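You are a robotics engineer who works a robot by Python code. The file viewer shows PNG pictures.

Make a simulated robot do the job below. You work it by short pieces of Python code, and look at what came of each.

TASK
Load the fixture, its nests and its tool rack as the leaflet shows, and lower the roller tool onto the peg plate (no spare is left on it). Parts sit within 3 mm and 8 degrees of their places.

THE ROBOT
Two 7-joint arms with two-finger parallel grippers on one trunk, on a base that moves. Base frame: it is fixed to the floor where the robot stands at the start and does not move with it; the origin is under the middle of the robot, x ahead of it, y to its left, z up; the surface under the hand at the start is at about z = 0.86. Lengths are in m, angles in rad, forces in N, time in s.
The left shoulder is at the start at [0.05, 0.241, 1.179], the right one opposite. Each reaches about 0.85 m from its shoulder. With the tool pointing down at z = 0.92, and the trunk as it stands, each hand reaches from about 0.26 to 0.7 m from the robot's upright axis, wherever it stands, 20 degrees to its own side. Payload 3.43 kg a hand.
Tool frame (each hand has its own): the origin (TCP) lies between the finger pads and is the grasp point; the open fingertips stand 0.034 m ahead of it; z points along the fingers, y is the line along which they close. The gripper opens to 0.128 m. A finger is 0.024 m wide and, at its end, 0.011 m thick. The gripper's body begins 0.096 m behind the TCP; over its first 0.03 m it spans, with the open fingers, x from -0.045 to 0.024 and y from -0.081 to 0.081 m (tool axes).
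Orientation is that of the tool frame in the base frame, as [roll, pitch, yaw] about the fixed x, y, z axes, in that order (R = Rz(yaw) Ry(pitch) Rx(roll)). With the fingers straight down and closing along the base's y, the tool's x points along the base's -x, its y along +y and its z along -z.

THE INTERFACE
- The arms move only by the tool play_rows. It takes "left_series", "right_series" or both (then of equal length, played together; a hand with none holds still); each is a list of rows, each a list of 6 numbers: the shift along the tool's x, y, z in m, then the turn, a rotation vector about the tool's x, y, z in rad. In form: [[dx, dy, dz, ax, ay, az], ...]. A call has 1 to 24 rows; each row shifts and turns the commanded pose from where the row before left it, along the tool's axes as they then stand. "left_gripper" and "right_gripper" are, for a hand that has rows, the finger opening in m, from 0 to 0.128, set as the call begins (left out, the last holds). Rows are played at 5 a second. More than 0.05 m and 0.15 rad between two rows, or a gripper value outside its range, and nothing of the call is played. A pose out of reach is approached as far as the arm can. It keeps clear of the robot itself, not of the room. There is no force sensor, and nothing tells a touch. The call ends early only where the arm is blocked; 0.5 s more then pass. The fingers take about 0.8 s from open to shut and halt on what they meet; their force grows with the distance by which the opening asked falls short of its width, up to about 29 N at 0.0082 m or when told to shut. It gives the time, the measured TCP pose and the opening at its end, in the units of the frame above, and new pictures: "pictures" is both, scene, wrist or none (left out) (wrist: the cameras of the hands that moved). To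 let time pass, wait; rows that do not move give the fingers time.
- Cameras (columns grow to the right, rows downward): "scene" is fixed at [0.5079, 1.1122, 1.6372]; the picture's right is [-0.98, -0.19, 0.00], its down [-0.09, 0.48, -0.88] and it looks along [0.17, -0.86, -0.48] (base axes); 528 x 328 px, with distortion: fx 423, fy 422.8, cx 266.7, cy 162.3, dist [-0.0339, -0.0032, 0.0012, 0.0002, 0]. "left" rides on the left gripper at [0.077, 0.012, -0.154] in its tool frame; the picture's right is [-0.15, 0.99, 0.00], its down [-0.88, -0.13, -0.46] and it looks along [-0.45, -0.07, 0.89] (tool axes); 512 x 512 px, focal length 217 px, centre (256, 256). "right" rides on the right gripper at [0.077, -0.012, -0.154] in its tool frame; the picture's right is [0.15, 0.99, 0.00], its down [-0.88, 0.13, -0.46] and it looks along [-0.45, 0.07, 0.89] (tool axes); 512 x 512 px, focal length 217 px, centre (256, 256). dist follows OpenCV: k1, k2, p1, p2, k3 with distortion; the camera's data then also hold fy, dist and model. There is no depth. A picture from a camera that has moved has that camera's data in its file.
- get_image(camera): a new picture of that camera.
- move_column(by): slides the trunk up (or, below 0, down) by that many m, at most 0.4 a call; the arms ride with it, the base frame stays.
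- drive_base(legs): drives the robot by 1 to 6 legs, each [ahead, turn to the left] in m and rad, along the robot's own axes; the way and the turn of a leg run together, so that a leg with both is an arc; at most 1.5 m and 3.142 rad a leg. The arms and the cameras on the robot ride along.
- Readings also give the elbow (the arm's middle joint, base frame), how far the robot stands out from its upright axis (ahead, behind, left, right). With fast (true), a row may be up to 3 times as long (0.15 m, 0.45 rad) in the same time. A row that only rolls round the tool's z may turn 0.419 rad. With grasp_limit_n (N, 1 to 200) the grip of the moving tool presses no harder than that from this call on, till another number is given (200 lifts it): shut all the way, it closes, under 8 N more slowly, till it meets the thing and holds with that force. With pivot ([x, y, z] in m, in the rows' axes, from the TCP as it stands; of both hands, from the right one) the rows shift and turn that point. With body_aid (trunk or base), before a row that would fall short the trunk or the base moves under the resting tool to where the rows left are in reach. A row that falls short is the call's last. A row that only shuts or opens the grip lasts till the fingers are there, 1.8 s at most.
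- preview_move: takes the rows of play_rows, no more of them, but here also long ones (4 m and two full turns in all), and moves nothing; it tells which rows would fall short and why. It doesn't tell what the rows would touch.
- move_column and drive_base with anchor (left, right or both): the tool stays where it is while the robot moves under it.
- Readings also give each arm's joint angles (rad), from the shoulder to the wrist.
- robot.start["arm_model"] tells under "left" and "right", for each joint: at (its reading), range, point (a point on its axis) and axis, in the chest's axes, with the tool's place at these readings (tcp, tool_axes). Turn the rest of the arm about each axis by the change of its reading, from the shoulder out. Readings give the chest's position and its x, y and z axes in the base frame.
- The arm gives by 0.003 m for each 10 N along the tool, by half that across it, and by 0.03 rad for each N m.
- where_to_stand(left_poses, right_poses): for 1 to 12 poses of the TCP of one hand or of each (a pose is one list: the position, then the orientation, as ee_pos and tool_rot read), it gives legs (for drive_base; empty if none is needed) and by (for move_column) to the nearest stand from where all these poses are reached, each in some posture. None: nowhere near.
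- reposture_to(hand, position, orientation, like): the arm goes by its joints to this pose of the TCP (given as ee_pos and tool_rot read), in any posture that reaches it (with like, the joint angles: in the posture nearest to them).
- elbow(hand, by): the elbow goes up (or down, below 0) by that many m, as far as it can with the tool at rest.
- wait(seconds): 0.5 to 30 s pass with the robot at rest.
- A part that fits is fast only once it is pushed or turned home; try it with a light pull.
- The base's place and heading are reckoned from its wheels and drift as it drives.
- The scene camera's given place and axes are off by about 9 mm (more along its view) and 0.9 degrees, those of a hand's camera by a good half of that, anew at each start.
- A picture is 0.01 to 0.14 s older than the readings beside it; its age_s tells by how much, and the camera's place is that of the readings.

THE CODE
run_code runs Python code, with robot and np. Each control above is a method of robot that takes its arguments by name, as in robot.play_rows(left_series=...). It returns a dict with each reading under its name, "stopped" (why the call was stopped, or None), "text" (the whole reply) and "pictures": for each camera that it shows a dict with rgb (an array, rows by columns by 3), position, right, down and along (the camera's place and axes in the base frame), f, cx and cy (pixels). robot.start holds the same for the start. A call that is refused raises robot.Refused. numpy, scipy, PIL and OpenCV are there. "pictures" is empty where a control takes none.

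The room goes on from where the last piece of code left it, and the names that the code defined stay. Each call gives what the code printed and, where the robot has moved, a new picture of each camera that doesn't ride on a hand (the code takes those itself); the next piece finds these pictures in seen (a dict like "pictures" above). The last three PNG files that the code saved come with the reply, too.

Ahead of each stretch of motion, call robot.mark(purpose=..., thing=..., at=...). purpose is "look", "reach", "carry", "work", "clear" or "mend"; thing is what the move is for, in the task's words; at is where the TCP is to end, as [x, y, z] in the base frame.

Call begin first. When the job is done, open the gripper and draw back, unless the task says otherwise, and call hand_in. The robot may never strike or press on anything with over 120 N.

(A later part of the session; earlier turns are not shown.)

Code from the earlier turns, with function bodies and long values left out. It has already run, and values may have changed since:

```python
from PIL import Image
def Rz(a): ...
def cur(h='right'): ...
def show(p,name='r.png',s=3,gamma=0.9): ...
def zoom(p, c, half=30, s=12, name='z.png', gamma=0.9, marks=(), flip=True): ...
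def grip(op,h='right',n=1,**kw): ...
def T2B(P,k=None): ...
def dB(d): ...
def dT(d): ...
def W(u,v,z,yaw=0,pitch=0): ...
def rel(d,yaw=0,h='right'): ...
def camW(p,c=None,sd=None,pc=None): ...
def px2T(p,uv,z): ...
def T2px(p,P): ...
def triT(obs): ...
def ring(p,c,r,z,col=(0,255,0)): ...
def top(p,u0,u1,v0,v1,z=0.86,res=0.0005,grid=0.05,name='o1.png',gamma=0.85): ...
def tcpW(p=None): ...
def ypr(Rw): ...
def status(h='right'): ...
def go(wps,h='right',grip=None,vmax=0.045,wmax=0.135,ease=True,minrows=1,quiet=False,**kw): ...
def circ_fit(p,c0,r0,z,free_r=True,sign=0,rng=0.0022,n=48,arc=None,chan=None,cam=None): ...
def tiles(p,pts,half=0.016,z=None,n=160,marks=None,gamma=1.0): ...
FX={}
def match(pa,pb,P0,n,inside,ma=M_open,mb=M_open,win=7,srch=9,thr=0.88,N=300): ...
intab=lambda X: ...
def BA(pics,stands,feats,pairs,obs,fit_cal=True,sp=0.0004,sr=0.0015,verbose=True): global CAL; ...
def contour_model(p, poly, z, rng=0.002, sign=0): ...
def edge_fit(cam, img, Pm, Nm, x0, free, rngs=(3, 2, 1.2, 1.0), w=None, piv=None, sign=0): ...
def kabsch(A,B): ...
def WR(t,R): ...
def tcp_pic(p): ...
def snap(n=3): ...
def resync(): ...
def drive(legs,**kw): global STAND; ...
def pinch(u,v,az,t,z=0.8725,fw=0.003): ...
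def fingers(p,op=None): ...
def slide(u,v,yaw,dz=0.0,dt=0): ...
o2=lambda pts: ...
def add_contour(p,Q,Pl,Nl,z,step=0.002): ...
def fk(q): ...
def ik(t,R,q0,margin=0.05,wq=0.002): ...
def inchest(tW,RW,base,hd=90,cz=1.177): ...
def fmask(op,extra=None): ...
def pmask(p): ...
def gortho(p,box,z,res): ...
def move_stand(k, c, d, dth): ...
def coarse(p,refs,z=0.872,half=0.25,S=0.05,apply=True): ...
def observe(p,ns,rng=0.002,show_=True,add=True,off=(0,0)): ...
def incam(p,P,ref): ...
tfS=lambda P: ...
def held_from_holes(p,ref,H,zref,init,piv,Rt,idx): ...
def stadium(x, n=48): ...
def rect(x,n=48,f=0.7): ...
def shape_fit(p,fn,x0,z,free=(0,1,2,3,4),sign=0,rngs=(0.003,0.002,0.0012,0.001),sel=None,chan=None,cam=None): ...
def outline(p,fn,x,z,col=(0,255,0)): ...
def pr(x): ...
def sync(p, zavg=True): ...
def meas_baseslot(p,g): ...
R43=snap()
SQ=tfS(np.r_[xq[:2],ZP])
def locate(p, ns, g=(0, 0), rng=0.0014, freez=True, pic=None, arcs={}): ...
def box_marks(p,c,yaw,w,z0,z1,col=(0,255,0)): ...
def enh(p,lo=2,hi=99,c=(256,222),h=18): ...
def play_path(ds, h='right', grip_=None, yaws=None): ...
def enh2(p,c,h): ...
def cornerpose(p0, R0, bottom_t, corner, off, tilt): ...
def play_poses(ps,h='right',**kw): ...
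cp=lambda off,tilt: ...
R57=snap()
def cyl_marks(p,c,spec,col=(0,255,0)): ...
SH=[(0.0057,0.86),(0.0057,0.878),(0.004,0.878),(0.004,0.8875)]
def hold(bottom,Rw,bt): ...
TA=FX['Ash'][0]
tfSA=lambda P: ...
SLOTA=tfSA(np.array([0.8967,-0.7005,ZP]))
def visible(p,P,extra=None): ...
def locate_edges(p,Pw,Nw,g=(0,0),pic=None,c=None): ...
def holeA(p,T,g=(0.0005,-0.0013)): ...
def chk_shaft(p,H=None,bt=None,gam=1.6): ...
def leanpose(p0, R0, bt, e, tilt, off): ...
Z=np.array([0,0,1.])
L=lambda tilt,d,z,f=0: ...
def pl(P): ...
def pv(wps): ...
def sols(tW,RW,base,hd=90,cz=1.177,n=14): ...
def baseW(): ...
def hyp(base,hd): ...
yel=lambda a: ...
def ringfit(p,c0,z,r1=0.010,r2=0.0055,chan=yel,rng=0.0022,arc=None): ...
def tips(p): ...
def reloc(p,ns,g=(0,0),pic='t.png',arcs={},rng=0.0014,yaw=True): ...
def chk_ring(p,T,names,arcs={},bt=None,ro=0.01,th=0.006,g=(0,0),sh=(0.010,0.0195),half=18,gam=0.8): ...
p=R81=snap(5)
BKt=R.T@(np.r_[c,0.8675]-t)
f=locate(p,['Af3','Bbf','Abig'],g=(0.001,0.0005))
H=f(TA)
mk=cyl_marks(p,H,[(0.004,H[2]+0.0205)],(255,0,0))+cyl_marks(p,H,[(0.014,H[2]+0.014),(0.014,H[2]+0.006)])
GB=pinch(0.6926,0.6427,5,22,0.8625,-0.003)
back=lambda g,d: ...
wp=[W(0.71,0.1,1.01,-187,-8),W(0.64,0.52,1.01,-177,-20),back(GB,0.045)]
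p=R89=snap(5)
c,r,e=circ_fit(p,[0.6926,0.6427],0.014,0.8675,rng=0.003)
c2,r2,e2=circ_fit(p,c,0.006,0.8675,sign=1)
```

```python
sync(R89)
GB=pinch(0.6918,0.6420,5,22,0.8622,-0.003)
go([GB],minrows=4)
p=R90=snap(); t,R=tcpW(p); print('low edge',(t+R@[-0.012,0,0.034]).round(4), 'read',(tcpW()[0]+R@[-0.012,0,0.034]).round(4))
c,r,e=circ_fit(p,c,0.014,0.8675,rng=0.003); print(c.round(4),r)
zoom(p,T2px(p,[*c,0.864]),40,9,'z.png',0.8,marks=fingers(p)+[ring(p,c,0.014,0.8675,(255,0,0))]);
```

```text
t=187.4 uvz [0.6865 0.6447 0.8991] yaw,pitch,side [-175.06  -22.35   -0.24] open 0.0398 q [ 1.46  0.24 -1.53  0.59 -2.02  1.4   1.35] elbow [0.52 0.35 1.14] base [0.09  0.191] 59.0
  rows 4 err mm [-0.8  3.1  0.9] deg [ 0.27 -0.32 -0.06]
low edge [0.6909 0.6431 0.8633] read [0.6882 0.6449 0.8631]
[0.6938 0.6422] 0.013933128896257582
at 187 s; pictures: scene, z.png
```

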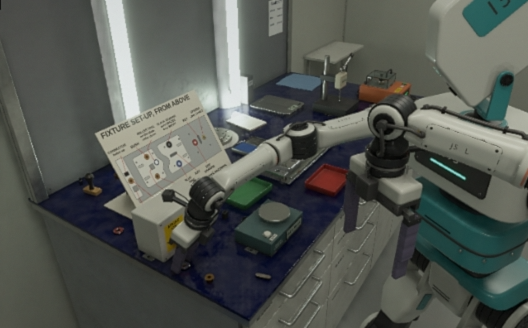

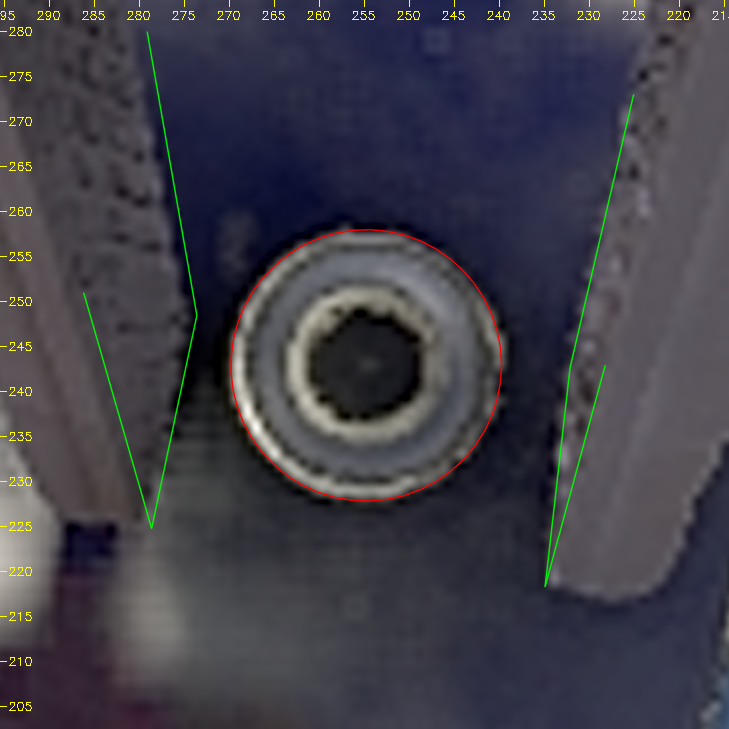

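```python
play_path([[0,-0.0005,-0.0012]])
grip(0)
p=R91=snap(); t,R=tcpW(p); print('low edge',(t+R@[-0.012,0,0.034]).round(4))
c,r,e=circ_fit(p,c,0.006,0.8675,sign=1); BLt=R.T@(np.r_[c,0.8675]-t); RW91=R; print(BLt,r)
robot.mark(purpose='carry',thing='blue bearing',at=[float(x) for x in T2B([0.69,-0.06,0.925])])
go([back(cur('right'),0.045)],minrows=3)
p=R92=snap(); t,R=tcpW(p); P=t+R@BLt; c,r,e=circ_fit(p,P,0.006,P[2],sign=1); c1,r1,e=circ_fit(p,P,0.014,P[2],arc=(-50,50),free_r=False); print((c-P[:2])*1000,r,(c1-P[:2])*1000)
zoom(p,T2px(p,P),25,12,'z.png',0.8,marks=fingers(p)+[ring(p,P,0.014,P[2],(255,0,0)),ring(p,P,0.006,P[2],(255,0,0))]);
```

```text
t=187.8 uvz [0.6867 0.6447 0.8993] yaw,pitch,side [-175.06  -22.35   -0.24] open 0.0398 q [ 1.47  0.24 -1.53  0.59 -2.02  1.4   1.35] elbow [0.52 0.35 1.14] base [0.09  0.191] 59.0
  err mm [-0.5  3.6  2.3]
opening 0.0267 t 188.6
low edge [0.6903 0.6425 0.8625]
[-0.00802815  0.00053717  0.03023108] 0.006067558100177753
t=189.6 uvz [0.6711 0.6423 0.941 ] yaw,pitch,side [-175.1   -22.35   -0.3 ] open 0.0267 q [ 1.53  0.29 -1.52  0.75 -2.01  1.5   1.42] elbow [0.53 0.33 1.16] base [0.09  0.191] 59.0
  rows 3 err mm [0.7 2.6 2.3] deg [ 0.33 -0.32 -0.1 ]
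[-0.03694864  0.01124678] 0.0061520094980441736 [-0.09308476  0.26449639]
at 190 s; pictures: scene, z.png
```

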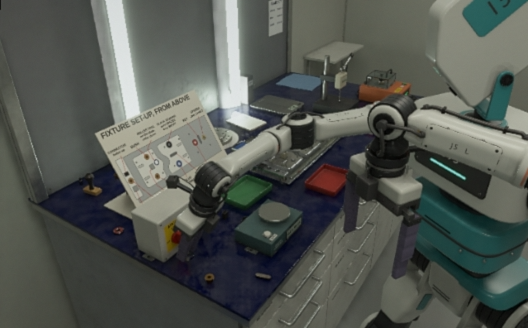

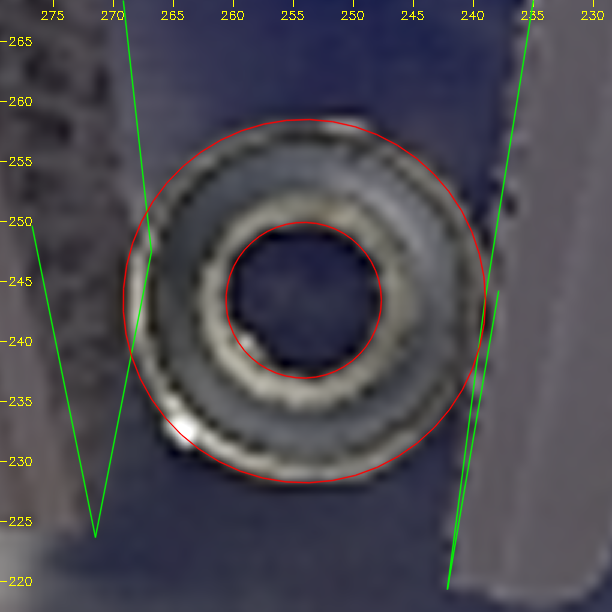

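```python
def held(top,Rw0,dyaw,bt): return hold(top,Rz(np.radians(dyaw))@Rw0,bt)
TB=FX['Abig'][0]
h0=held(TB+[0,0,0.008+0.008],RW91,-45,BLt)
wp=[held([0.665,0.58,0.97],RW91,-5,BLt),held([0.69,0.1,0.965],RW91,-40,BLt),held(TB+[0,0,0.045],RW91,-45,BLt),h0]
print(pv(wp+[held(TB+[0,0,0.004],RW91,-45,BLt)]))
go(wp)
p=R93=snap(5); show(p,'a.png',2); top(p,0.65,0.81,-0.22,0.04,0.891,0.00025,0.02,'o1.png',1.0);
```

```text
OK
t=193.8 uvz [ 0.694  -0.0625  0.9354] yaw,pitch,side [140.04 -22.4   -0.56] open 0.0262 q [ 1.6   2.46 -1.65  2.15 -2.01  1.47  1.46] elbow [ 0.39 -0.19  1.17] base [0.09  0.191] 59.0
  rows 19 err mm [ 2.8  1.5 -2.6] deg [ 0.22 -0.29  0.18]
at 194 s; pictures: scene, a.png, o1.png
```

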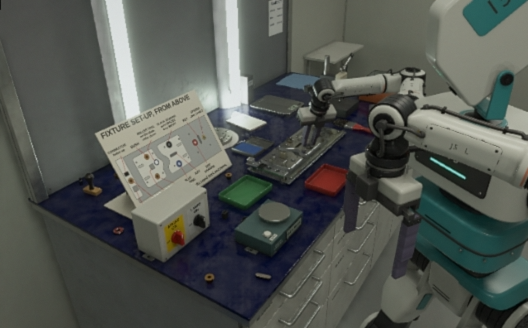

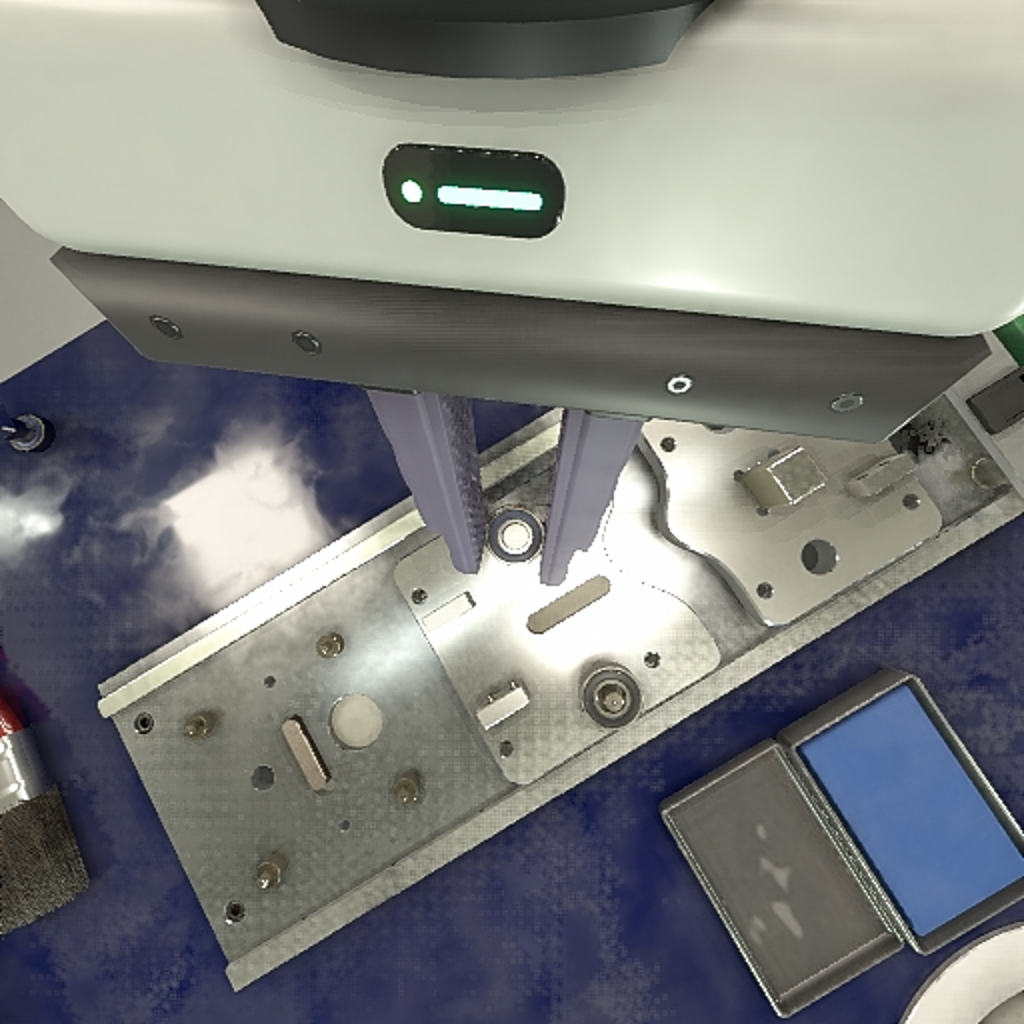

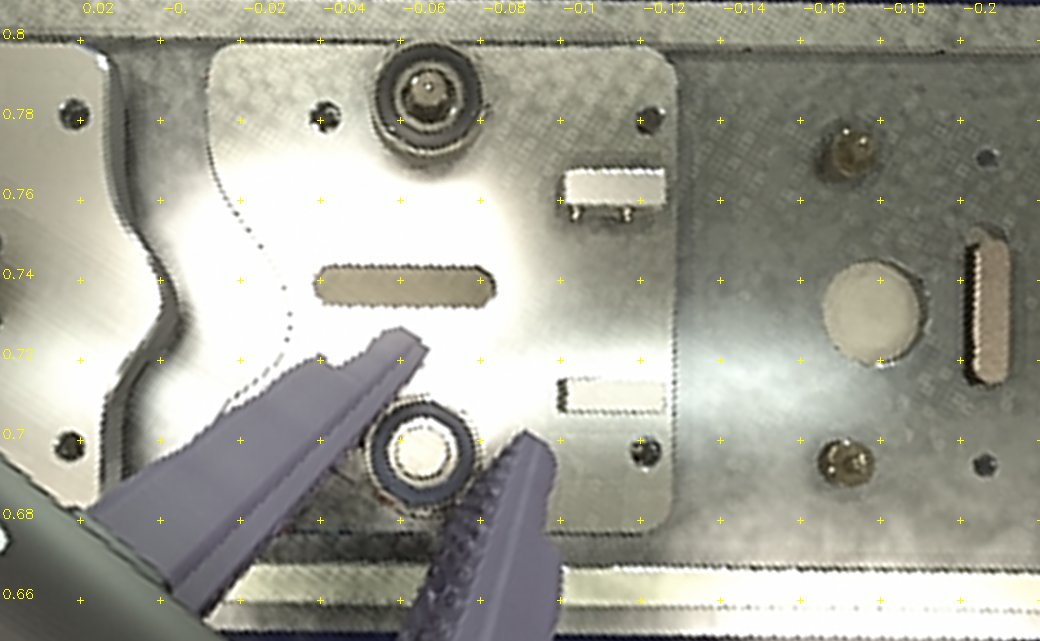

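```python
def chk_brg(p,T,names,bt,g=(0,0),arcs={},half=22,gam=1.0,rp=0.01435):
    f=locate(p,names,g=g,arcs=arcs,pic='t.png',rng=0.0016); t,R=tcpW(p); P=t+R@bt
    c,r,e=circ_fit(p,P,0.006,P[2],rng=0.001); c1,r1,e=circ_fit(p,P,0.0088,P[2],rng=0.001); c2,r2,e=circ_fit(p,P,0.0125,P[2],rng=0.001)
    print('in hand',((c-P[:2])*1000).round(2),round(r,5),((c1-P[:2])*1000).round(2),round(r1,5),((c2-P[:2])*1000).round(2),round(r2,5))
    H=f(T); d=P-H-[0,0,0.008]; print('bottom rel',(d*1000).round(2),'tcp-cmd',(dT(p['tcp'][0]-cur('right')[0])*1000).round(1),'open',p['open'])
    mk=[ring(p,H,rp,H[2],(255,0,0))]+cyl_marks(p,P,[(0.014,P[2]),(0.006,P[2])])
    c=T2px(p,P); s_=int(560/(2*half+1)); Image.fromarray(np.hstack([zoom(p,c,half,s_,None,gam,marks=mk),zoom(p,c,half,s_,None,gam)])).save('z.png'); return d
d=chk_brg(R93,TB,['An3','Af3','Af2','Bn1','Bf1'],BLt,g=(0.001,0.0008))
```

```text
locate [1.19 1.06 0.19] yaw -0.02 res px [-0.1  0.5  0.1 -0.1 -0.3 -0.   0.5 -0.2 -0.   0.1]
in hand [0.41 0.32] 0.00554 [0.47 0.04] 0.00803 [0.14 0.12] 0.01242
bottom rel [2.   0.36 5.12] tcp-cmd [ 3.   1.3 -2.7] open 0.0262
at 194 s; pictures: t.png, z.png
```

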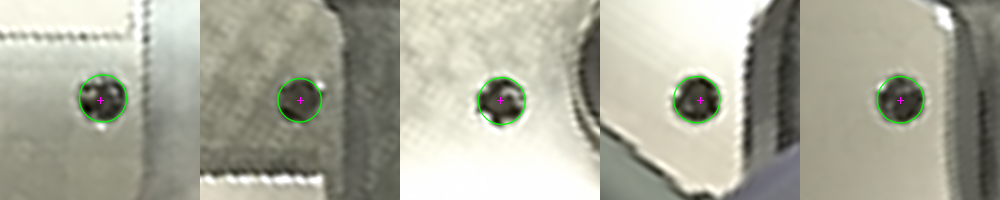

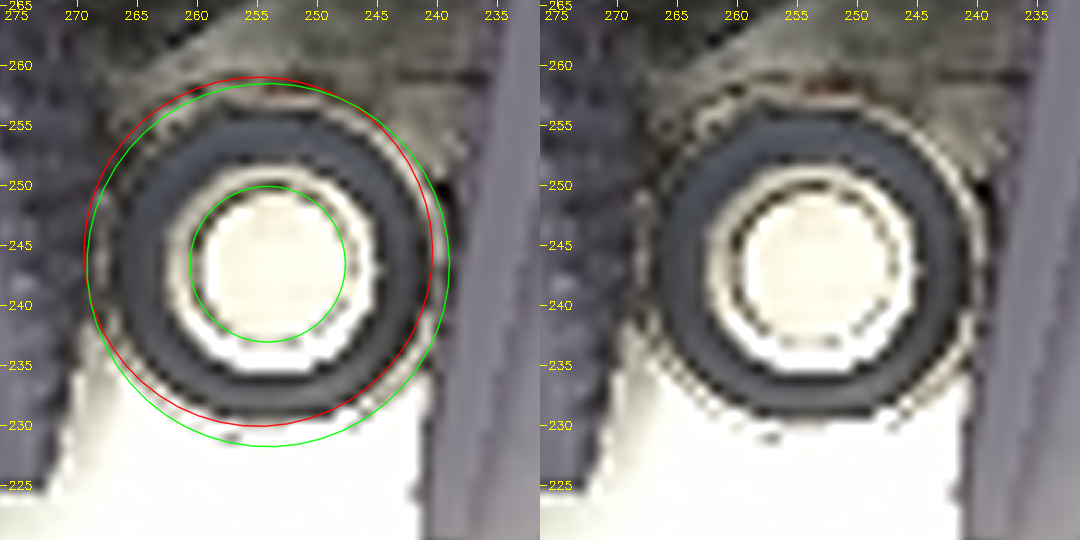

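```python
TB=FX['Abig'][0]+[0.0004,0,0]
play_path([[-0.0015,-0.0005,-0.001],[-0.0021,-0.0007,-0.002],[-0.0021,-0.0007,-0.003]])
p=R94=snap(5); d=chk_brg(p,TB,['An3','Af3','Af2','Bn1','Bf1'],BLt,g=(0.001,0.0008))
```

```text
t=194.6 uvz [ 0.6895 -0.0635  0.9326] yaw,pitch,side [140.16 -22.41  -0.72] open 0.0262 q [ 1.6   2.47 -1.66  2.16 -2.02  1.46  1.46] elbow [ 0.38 -0.19  1.17] base [0.09  0.191] 59.0
  err mm [ 0.4  1.2 -2.4]
locate [ 1.3   1.05 -1.08] yaw -0.07 res px [-0.1  0.4  0.2 -0.1 -0.1 -0.1  0.5 -0.1 -0.2  0.2]
in hand [0.34 0.2 ] 0.00551 [ 0.42 -0.01] 0.00803 [0.04 0.01] 0.01237
bottom rel [-1.71 -0.87  3.05] tcp-cmd [ 1.8  0.8 -3. ] open 0.0262
at 195 s; pictures: scene, t.png, z.png
```

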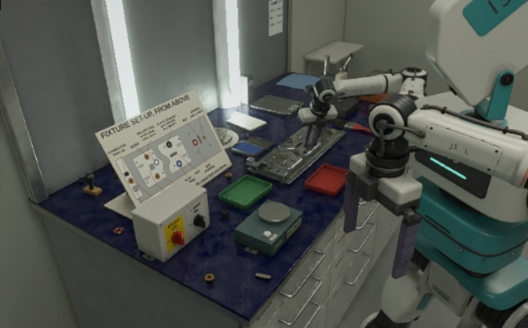

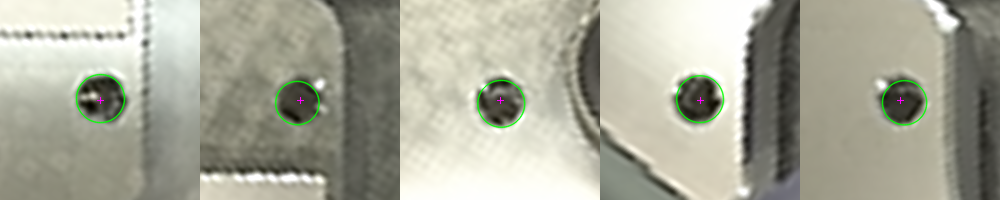

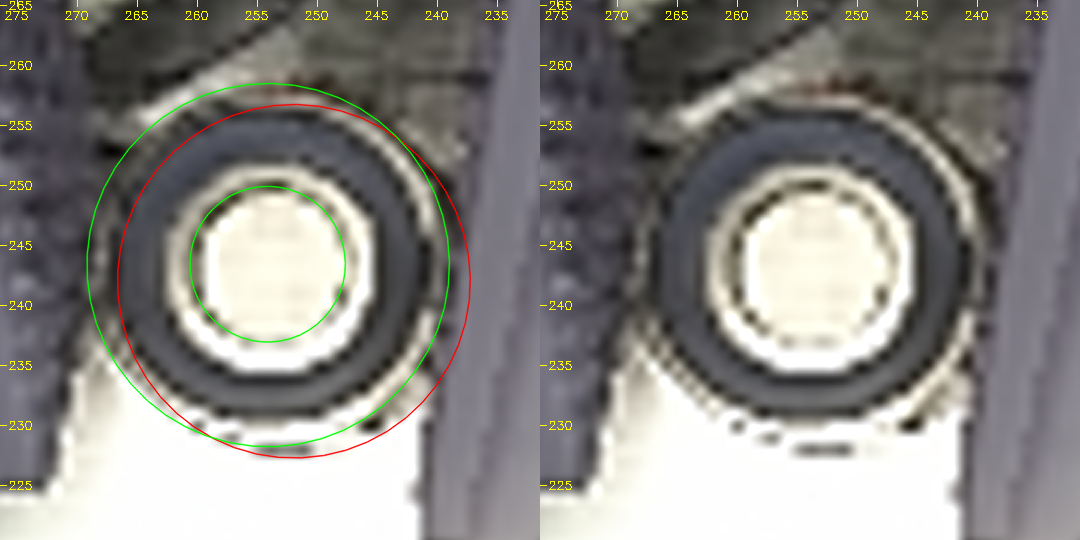

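```python
pc,Rc=cur('right'); BLb=BLt+RW91.T@np.array([0,0,-0.008])
e=np.array([0.87,0.49,0]); 
L=lambda tilt,d,z:leanpose(pc,Rc,BLb,e,tilt,(e*(d+1.7)+Z*(z-2.0))/1000)
play_poses([L(2,-1.7,1.8),L(3.5,-1.5,0.6),L(3.5,-1,-0.8),L(3.5,0,-1.2),L(3.5,1.0,-1.4),L(2,1.0,-2),L(0,0.9,-2.6),L(0,0.5,-3.2)])
p=R95=snap(5); d=chk_brg(p,TB,['An3','Af3','Af2','Bn1','Bf1'],BLt,g=(0.001,0.0008))
```

```text
t=196.4 uvz [ 0.6919 -0.0616  0.9291] yaw,pitch,side [139.83 -22.23  -0.61] open 0.0262 q [ 1.59  2.46 -1.67  2.15 -2.02  1.45  1.47] elbow [ 0.39 -0.19  1.17] base [0.09  0.191] 59.0
  err mm [ 0.9  2.  -0.7]
locate [ 1.43  1.2  -0.35] yaw 0.03 res px [-0.4  0.7  0.3 -0.2 -0.1 -0.2  0.8 -0.1 -0.1  0.2]
in hand [0.41 0.18] 0.00561 [ 0.32 -0.02] 0.00792 [-0.04  0.05] 0.01241
bottom rel [-0.43  0.38 -1.23] tcp-cmd [ 1.5  0.9 -1.4] open 0.0262
at 196 s; pictures: scene, t.png, z.png
```

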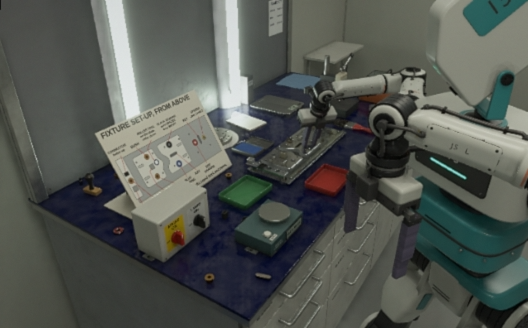

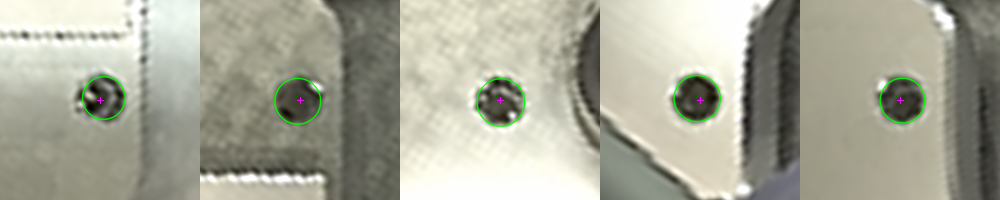

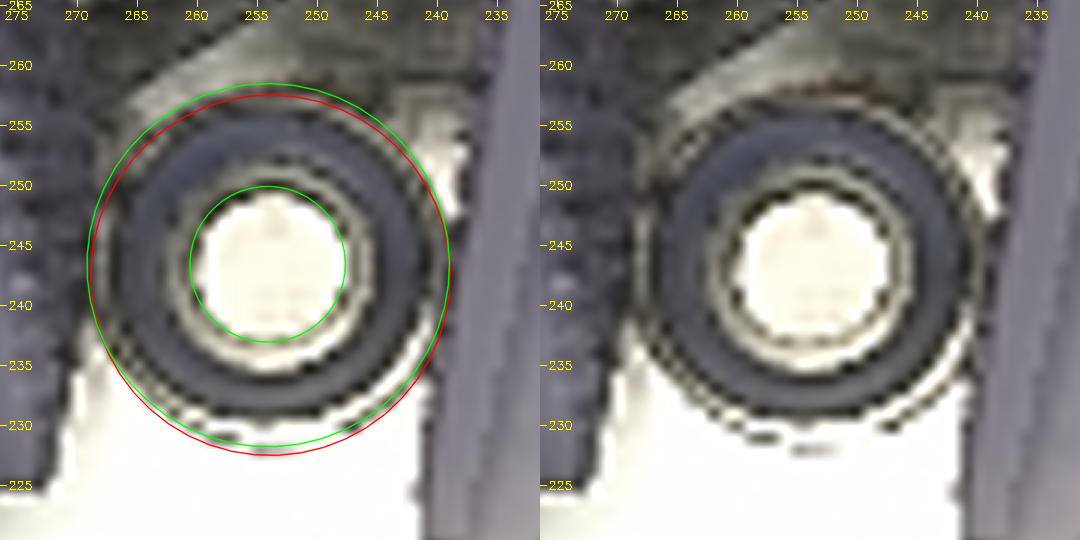

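```python
play_poses([L(0,0.3,-4.0)])
robot.mark(purpose='clear',thing='blue bearing',at=[float(x) for x in cur('right')[0]+dB([0,0,0.04])])
grip(0.038)
go([rel([0,0.012,0.04])],minrows=3)
p=R96=snap(5); f=locate(p,['An3','Af3','Af2','Bn1','Bf1'],g=(0.001,0.0008),rng=0.0018); H=f(TB)
for z in (0.895,0.899):
    c,r,e=circ_fit(p,H,0.0125,z,rng=0.0012); c1,r1,e=circ_fit(p,H,0.006,z,rng=0.0012); print(z,((c-H[:2])*1000).round(2),r,((c1-H[:2])*1000).round(2),r1)
mk=[ring(p,H,0.01435,H[2],(255,0,0))]+cyl_marks(p,H,[(0.014,H[2]+0.004),(0.006,H[2]+0.004)])
c=T2px(p,H); Image.fromarray(np.hstack([zoom(p,c,20,13,None,1,marks=mk),zoom(p,c,20,13,None,1)])).save('z.png')
```

```text
t=196.8 uvz [ 0.6919 -0.0615  0.929 ] yaw,pitch,side [139.78 -22.23  -0.51] open 0.0262 q [ 1.59  2.46 -1.67  2.15 -2.02  1.45  1.47] elbow [ 0.39 -0.19  1.17] base [0.09  0.191] 59.0
  err mm [ 1.1  2.2 -0. ]
opening 0.0383 t 197.6
t=198.6 uvz [ 0.6912 -0.0504  0.9662] yaw,pitch,side [139.75 -22.12  -0.56] open 0.0386 q [ 1.58  2.43 -1.54  2.18 -1.94  1.56  1.47] elbow [ 0.4  -0.19  1.17] base [0.09  0.191] 59.0
  rows 3 err mm [ 0.4  1.3 -2.8] deg [ 0.41 -0.07 -0.11]
locate [1.47 0.14 0.18] yaw -0.06 res px [-0.6  0.7 -0.1 -0.2  0.1 -0.2  1.3  0.2 -0.1 -0.1]
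0.895 [-1.29 -0.57] 0.012590018685678562 [0.34 0.84] 0.00688529997771169
0.899 [-1.14 -0.31] 0.012393747828247257 [0.68 0.28] 0.006876533284420393
at 199 s; pictures: scene, z.png
```

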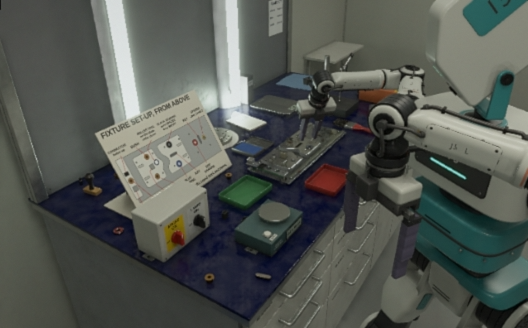

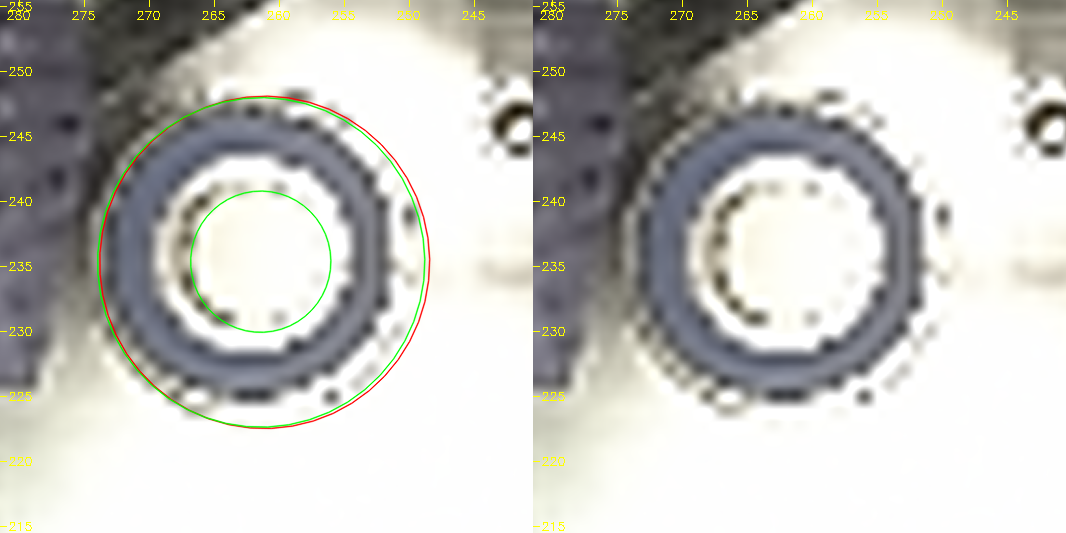

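```python
print(SLOTA, SH, SQ)
xk=shape_fit(R81,stadium,[0.5005,0.5665,np.radians(18),0.0385,0.0095],0.867,sign=-1); print(xk,np.degrees(xk[2]))
```

```text
[ 0.73779549 -0.06193074  0.891     ] [(0.0057, 0.86), (0.0057, 0.878), (0.004, 0.878), (0.004, 0.8875)] [0.73834417 0.05056861 0.891     ]
[0.5002177  0.56669784 0.28229145 0.03883952 0.00966469] 16.17410871319497
at 199 s; pictures: none, as the robot has not moved
```

```python
robot.mark(purpose='reach',thing='key',at=[float(x) for x in T2B([0.500,0.567,0.896])])
yk=16.2-180
wp=[W(0.68,0.08,1.0,-210,-14),W(0.56,0.46,1.005,-172,0),W(0.502,0.566,0.965,yk,0),W(0.5005,0.5667,0.918,yk,0)]
print(pv(wp+[W(0.5005,0.5667,0.896,yk,0)]))
go(wp,grip=0.026)
p=R97=snap(5); xk=shape_fit(p,stadium,xk,0.867,sign=-1); print(xk,np.degrees(xk[2]),'tips',tips(p).round(4),ypr(tcpW(p)[1]))
P_,N_=stadium(xk); zoom(p,T2px(p,[*xk[:2],0.867]),36,10,'z.png',0.8,marks=fingers(p)+[(T2px(p,np.c_[P_,np.full(len(P_),0.867)]),(255,0,0))]);
```

```text
OK
t=202.7 uvz [0.5005 0.5672 0.9186] yaw,pitch,side [-1.6382e+02 -2.9000e-01 -1.5000e-01] open 0.0267 q [ 1.47  0.53 -1.48  1.42 -1.67  1.6   1.63] elbow [0.58 0.27 1.15] base [0.09  0.191] 59.0
  rows 18 err mm [-0.   0.5  0.6] deg [ 0.22 -0.23 -0.02]
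[0.49963223 0.56672198 0.27850303 0.03862458 0.00955104] 15.957048468743219 tips [0.5025 0.5668 0.8829] [-163.88   -0.42   -0.29]
at 203 s; pictures: scene, z.png
```

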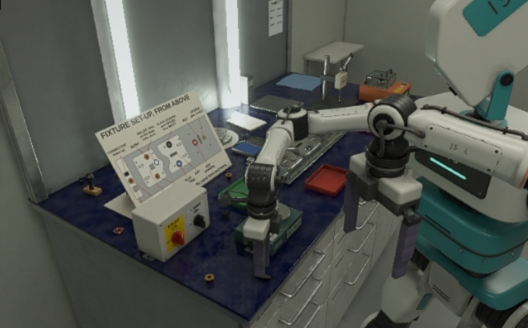

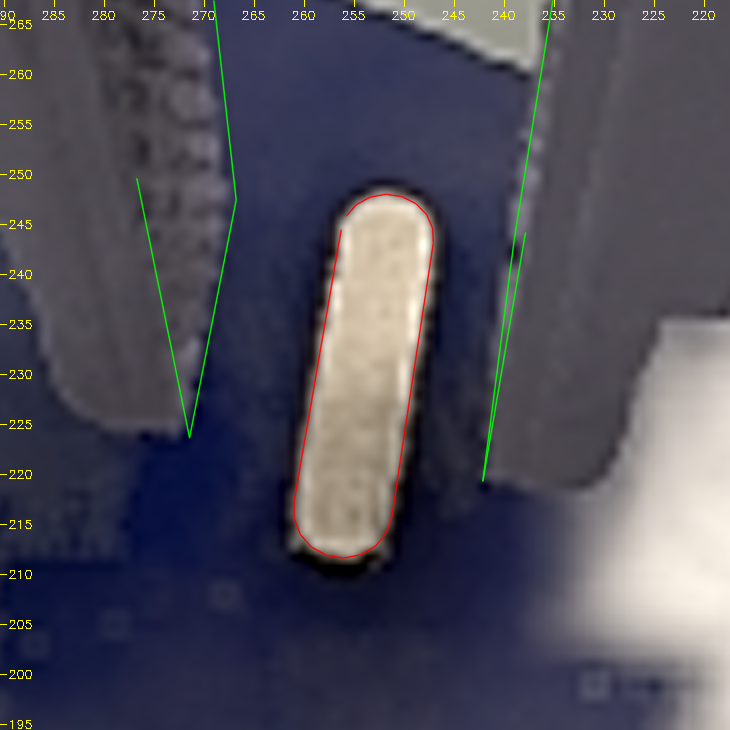

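```python
go([rel([-0.0022,-0.0003,-0.0213])],minrows=3)
grip(0)
p=R98=snap(5); t,R=tcpW(p); print('tips',tips(p).round(4))
ends=lambda P,N:(np.abs(N@np.array([np.cos(xk[2]),np.sin(xk[2])]))>0.3)*1.0+0.3
xk=shape_fit(p,stadium,xk,0.867,free=(0,1,3),sign=-1); print(xk)
K1t=R.T@(np.r_[xk[:2],0.867]-t); print(K1t); RW98=R
zoom(p,T2px(p,[*xk[:2],0.867]),30,10,'z.png',0.8,marks=fingers(p)+[outline(p,stadium,xk,0.867,(255,0,0))]);
print(shape_fit(R93,stadium,[0.7385,-0.061,np.pi/2,0.046,0.0105],0.891,sign=1))
print(shape_fit(R57,stadium,[0.7375,-0.062,np.pi/2,0.046,0.0105],0.891,sign=1))
print(shape_fit(R43,stadium,[0.7375,-0.062,np.pi/2,0.046,0.0105],0.891))
```

```text
t=203.8 uvz [0.4988 0.568  0.8974] yaw,pitch,side [-1.6381e+02 -5.2000e-01 -1.5000e-01] open 0.0267 q [ 1.44  0.53 -1.49  1.42 -1.7   1.56  1.64] elbow [0.58 0.28 1.14] base [0.09  0.191] 59.0
  rows 3 err mm [0.5 1.6 0.7] deg [ 0.29 -0.45 -0.02]
opening 0.0091 t 204.5
tips [0.4995 0.5672 0.8617]
[0.49943282 0.56691324 0.27850303 0.03887272 0.00955104]
[-0.00014422  0.00024609  0.02870151]
[ 0.73857355 -0.06105946  1.55663141  0.04567286  0.01054984]
[ 0.73642965 -0.0632574   1.56405406  0.04444916  0.0113566 ]
[ 0.73556069 -0.06470649  1.56474858  0.04632055  0.01151181]
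at 205 s; pictures: scene, z.png
```

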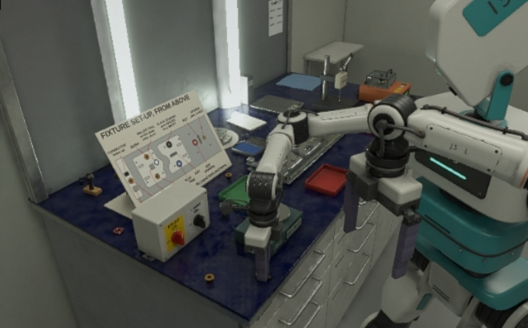

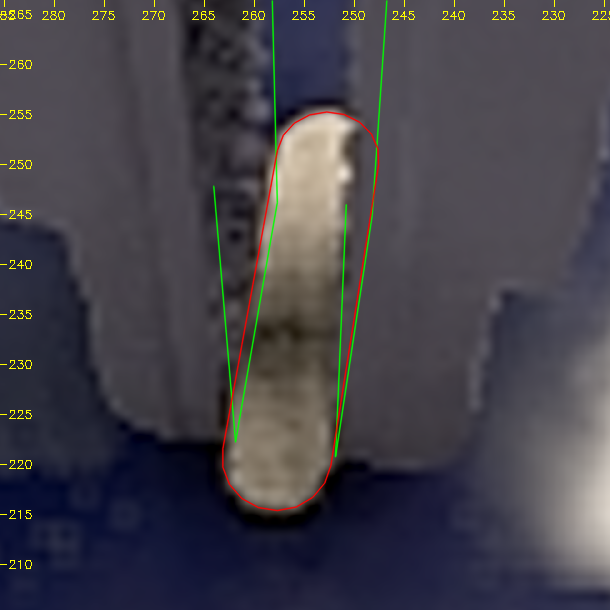

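```python
robot.mark(purpose='carry',thing='key',at=[float(x) for x in T2B([0.738,-0.062,0.925])])
ys=89.3-360
wp=[rel([0,0,0.05]),W(0.56,0.45,1.005,-185,0),W(0.72,0.02,0.99,-258,0),W(0.7378,-0.0619,0.955,ys,0),W(0.7378,-0.0619,0.934,ys,0)]
print(pv(wp+[W(0.7378,-0.0619,0.924,ys,0)]))
go(wp)
p=R99=snap(5); show(p,'a.png',2); top(p,0.65,0.81,-0.16,0.10,0.891,0.00025,0.02,'o1.png',1.0);
```

```text
OK
t=208.8 uvz [ 0.7378 -0.06    0.9317] yaw,pitch,side [ 8.933e+01  3.400e-01 -3.000e-02] open 0.0091 q [ 1.59  2.22 -1.6   1.62 -1.58  1.55  2.01] elbow [ 0.46 -0.16  1.17] base [0.09  0.191] 59.0
  rows 19 err mm [-0.   1.9 -2.3] deg [ 0.34 -0.04  0.03]
at 209 s; pictures: scene, a.png, o1.png
```

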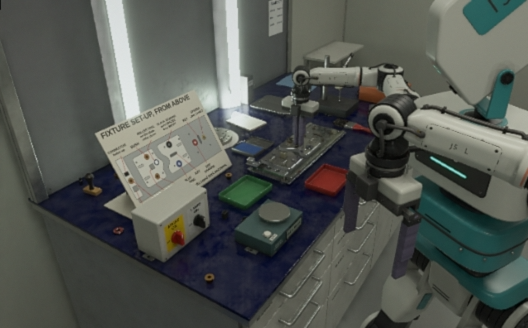

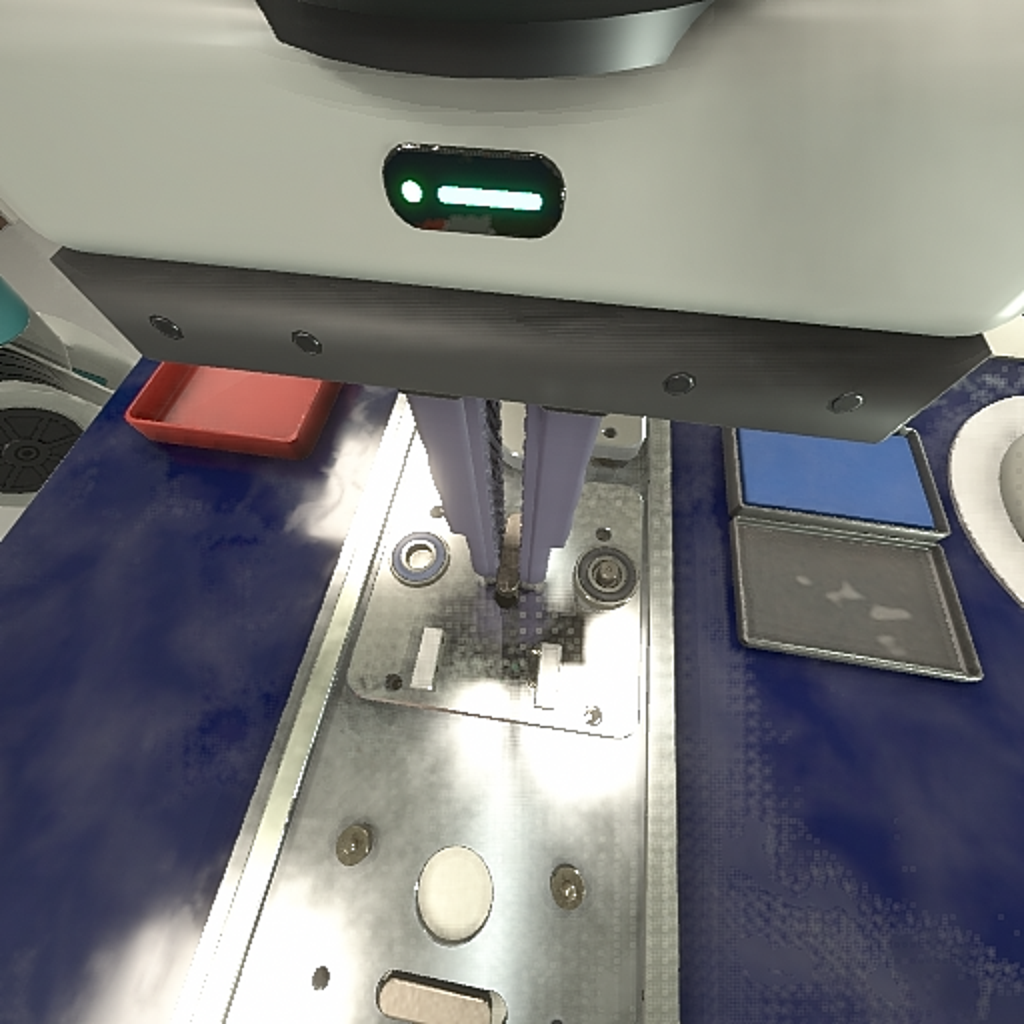

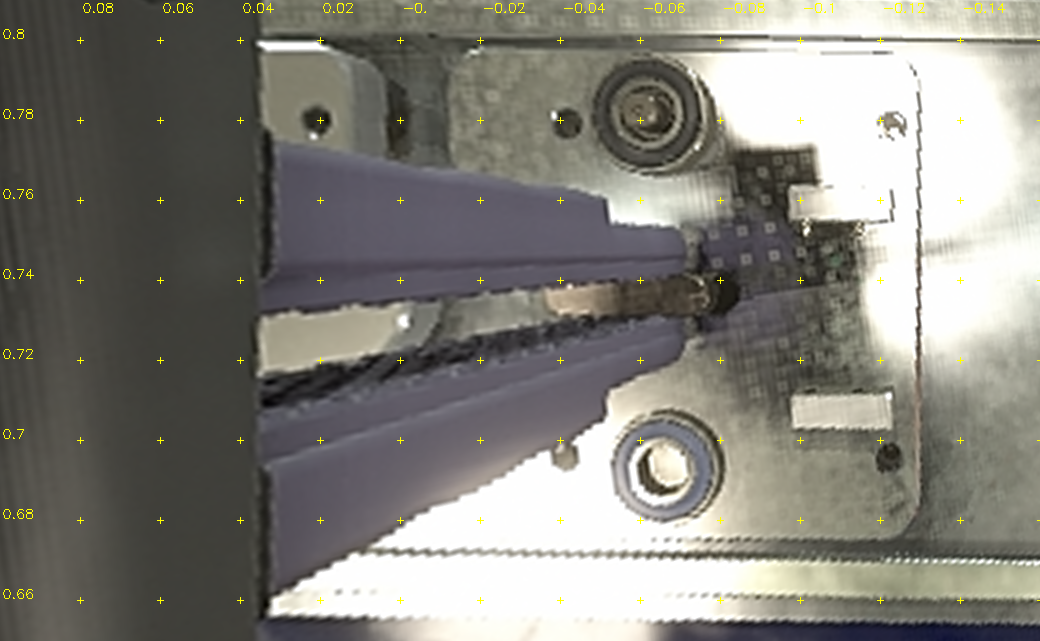

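```python
def chk_key(p,names,g=(0,0),arcs={}):
    f=locate(p,names,g=g,arcs=arcs,pic='t.png',rng=0.0016); t,R=tcpW(p); P=t+R@K1t; H=f(SLOTA); d=P-H-[0,0,0.0075]
    yaw=ypr(R)[0]; print('bottom rel',(d*1000).round(2),'yaw',yaw,'slot',89.3+f.yaw,'tcp-cmd',(dT(p['tcp'][0]-cur('right')[0])*1000).round(1))
    mk=[outline(p,stadium,[H[0],H[1],np.radians(89.3+f.yaw),0.046,0.0108],H[2],(255,0,0)),outline(p,stadium,[P[0],P[1],np.radians(yaw),0.0388,0.0097],P[2]-0.0075)]
    c=T2px(p,P); Image.fromarray(np.hstack([zoom(p,c,30,9,None,0.7,marks=mk),zoom(p,c,30,9,None,0.7)])).save('z.png'); return f
p=R99; f=chk_key(p,['An3','Af2','An2','Bf1'],g=(-0.0005,0.0))
H=f(TB)
for z in (0.895,0.897,0.899):
    c,r,e=circ_fit(p,H+[0,0.001,0],0.0122,z,rng=0.0014); print(z,((c-H[:2])*1000).round(2),r)
mk=[ring(p,H,0.01435,H[2],(255,0,0))]+cyl_marks(p,H,[(0.014,H[2]+0.004),(0.006,H[2]+0.004)])
c=T2px(p,H); Image.fromarray(np.hstack([zoom(p,c,20,13,None,1,marks=mk),zoom(p,c,20,13,None,1)])).save('b.png')
```

```text
locate [-0.46  0.03  0.07] yaw 0.24 res px [ 0.  -0.  -0.3 -0.1 -0.   0.2  0.6 -0.1]
bottom rel [-0.38  0.8   3.96] yaw 89.41 slot 89.54067654796091 tcp-cmd [-0.6  0.5 -2.8]
0.895 [-0.09 -0.51] 0.013077334422306968
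0.897 [ 0.24 -0.57] 0.012496812468261433
0.899 [ 0.78 -1.27] 0.01235272075850416
at 209 s; pictures: t.png, z.png, b.png
```

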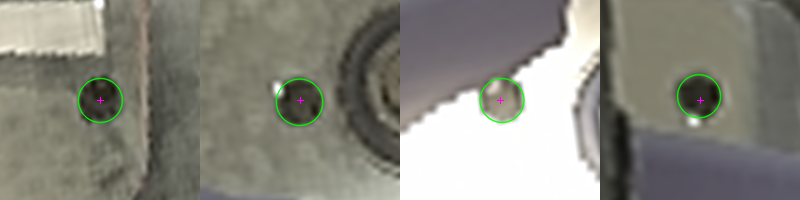

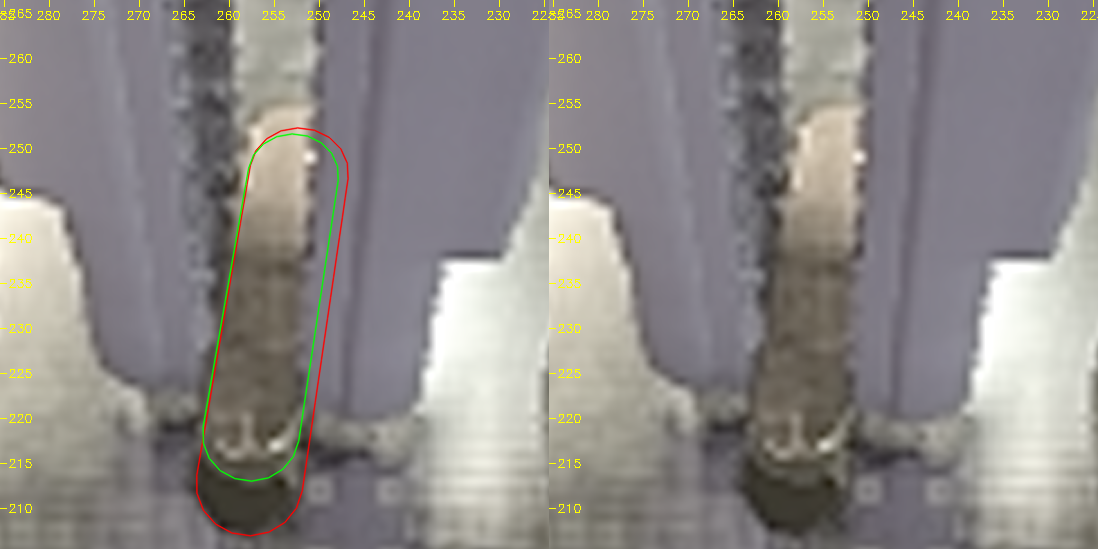

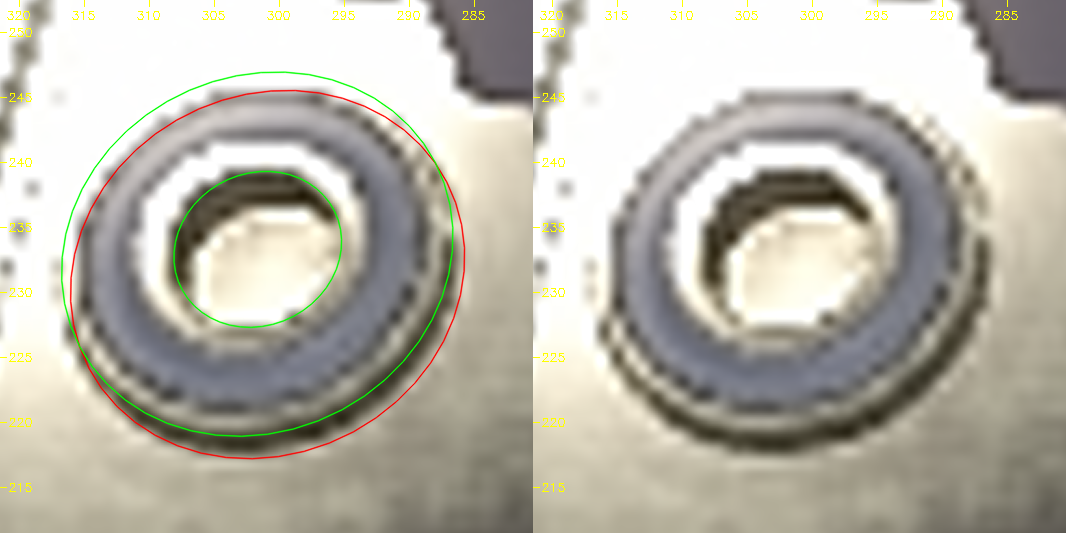

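```python
play_path([[0.0004,-0.0006,-0.0015],[0.0004,-0.0007,-0.003],[0.0004,-0.0007,-0.0045],[0.0004,-0.0007,-0.006]])
p=R100=snap(5); f=chk_key(p,['An3','Af2','An2','Bf1'],g=(-0.0003,0.0))
```

```text
t=209.9 uvz [ 0.7382 -0.0594  0.9271] yaw,pitch,side [89.33  0.4   0.21] open 0.0091 q [ 1.59  2.21 -1.61  1.6  -1.58  1.55  2.  ] elbow [ 0.46 -0.17  1.17] base [0.09  0.191] 59.0
  err mm [-0.   3.2 -0.9]
locate [0.53 0.21 0.05] yaw 0.08 res px [ 0.   0.1 -0.9 -0.1  0.   0.   0.4 -0. ]
bottom rel [-0.44  0.09 -0.84] yaw 89.41 slot 89.38082866772741 tcp-cmd [ 0.   0.6 -1.6]
at 210 s; pictures: scene, t.png, z.png
```

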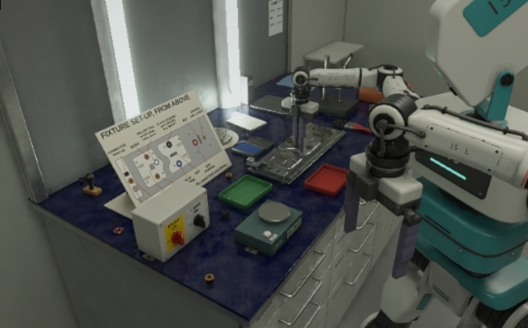

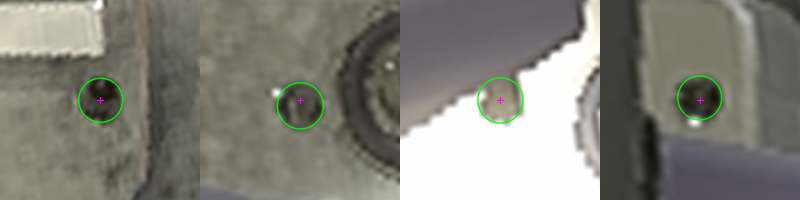

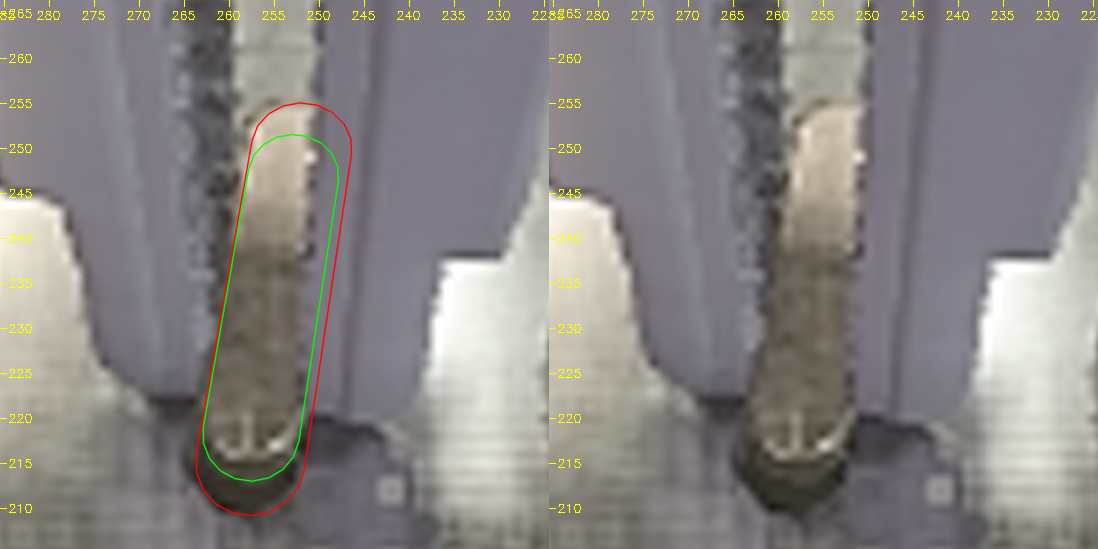

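```python
play_path([[0.0003,0,-0.001],[0.0003,0,-0.002]])
p=R101=snap(5); f=chk_key(p,['An3','Af2','An2','Bf1'],g=(0.0002,0.0))
```

```text
t=210.4 uvz [ 0.7382 -0.0594  0.9271] yaw,pitch,side [89.33  0.4   0.15] open 0.0091 q [ 1.59  2.21 -1.61  1.6  -1.58  1.55  2.  ] elbow [ 0.46 -0.17  1.17] base [0.09  0.191] 59.0
  err mm [-0.3  3.2  1.1]
locate [ 0.42  0.16 -0.03] yaw 0.1 res px [ 0.   0.1 -0.9 -0.1 -0.   0.1  0.5 -0. ]
bottom rel [-0.41  0.09 -0.8 ] yaw 89.39 slot 89.40126937882445 tcp-cmd [-0.4  0.6  0.4]
at 210 s; pictures: scene, t.png, z.png
```

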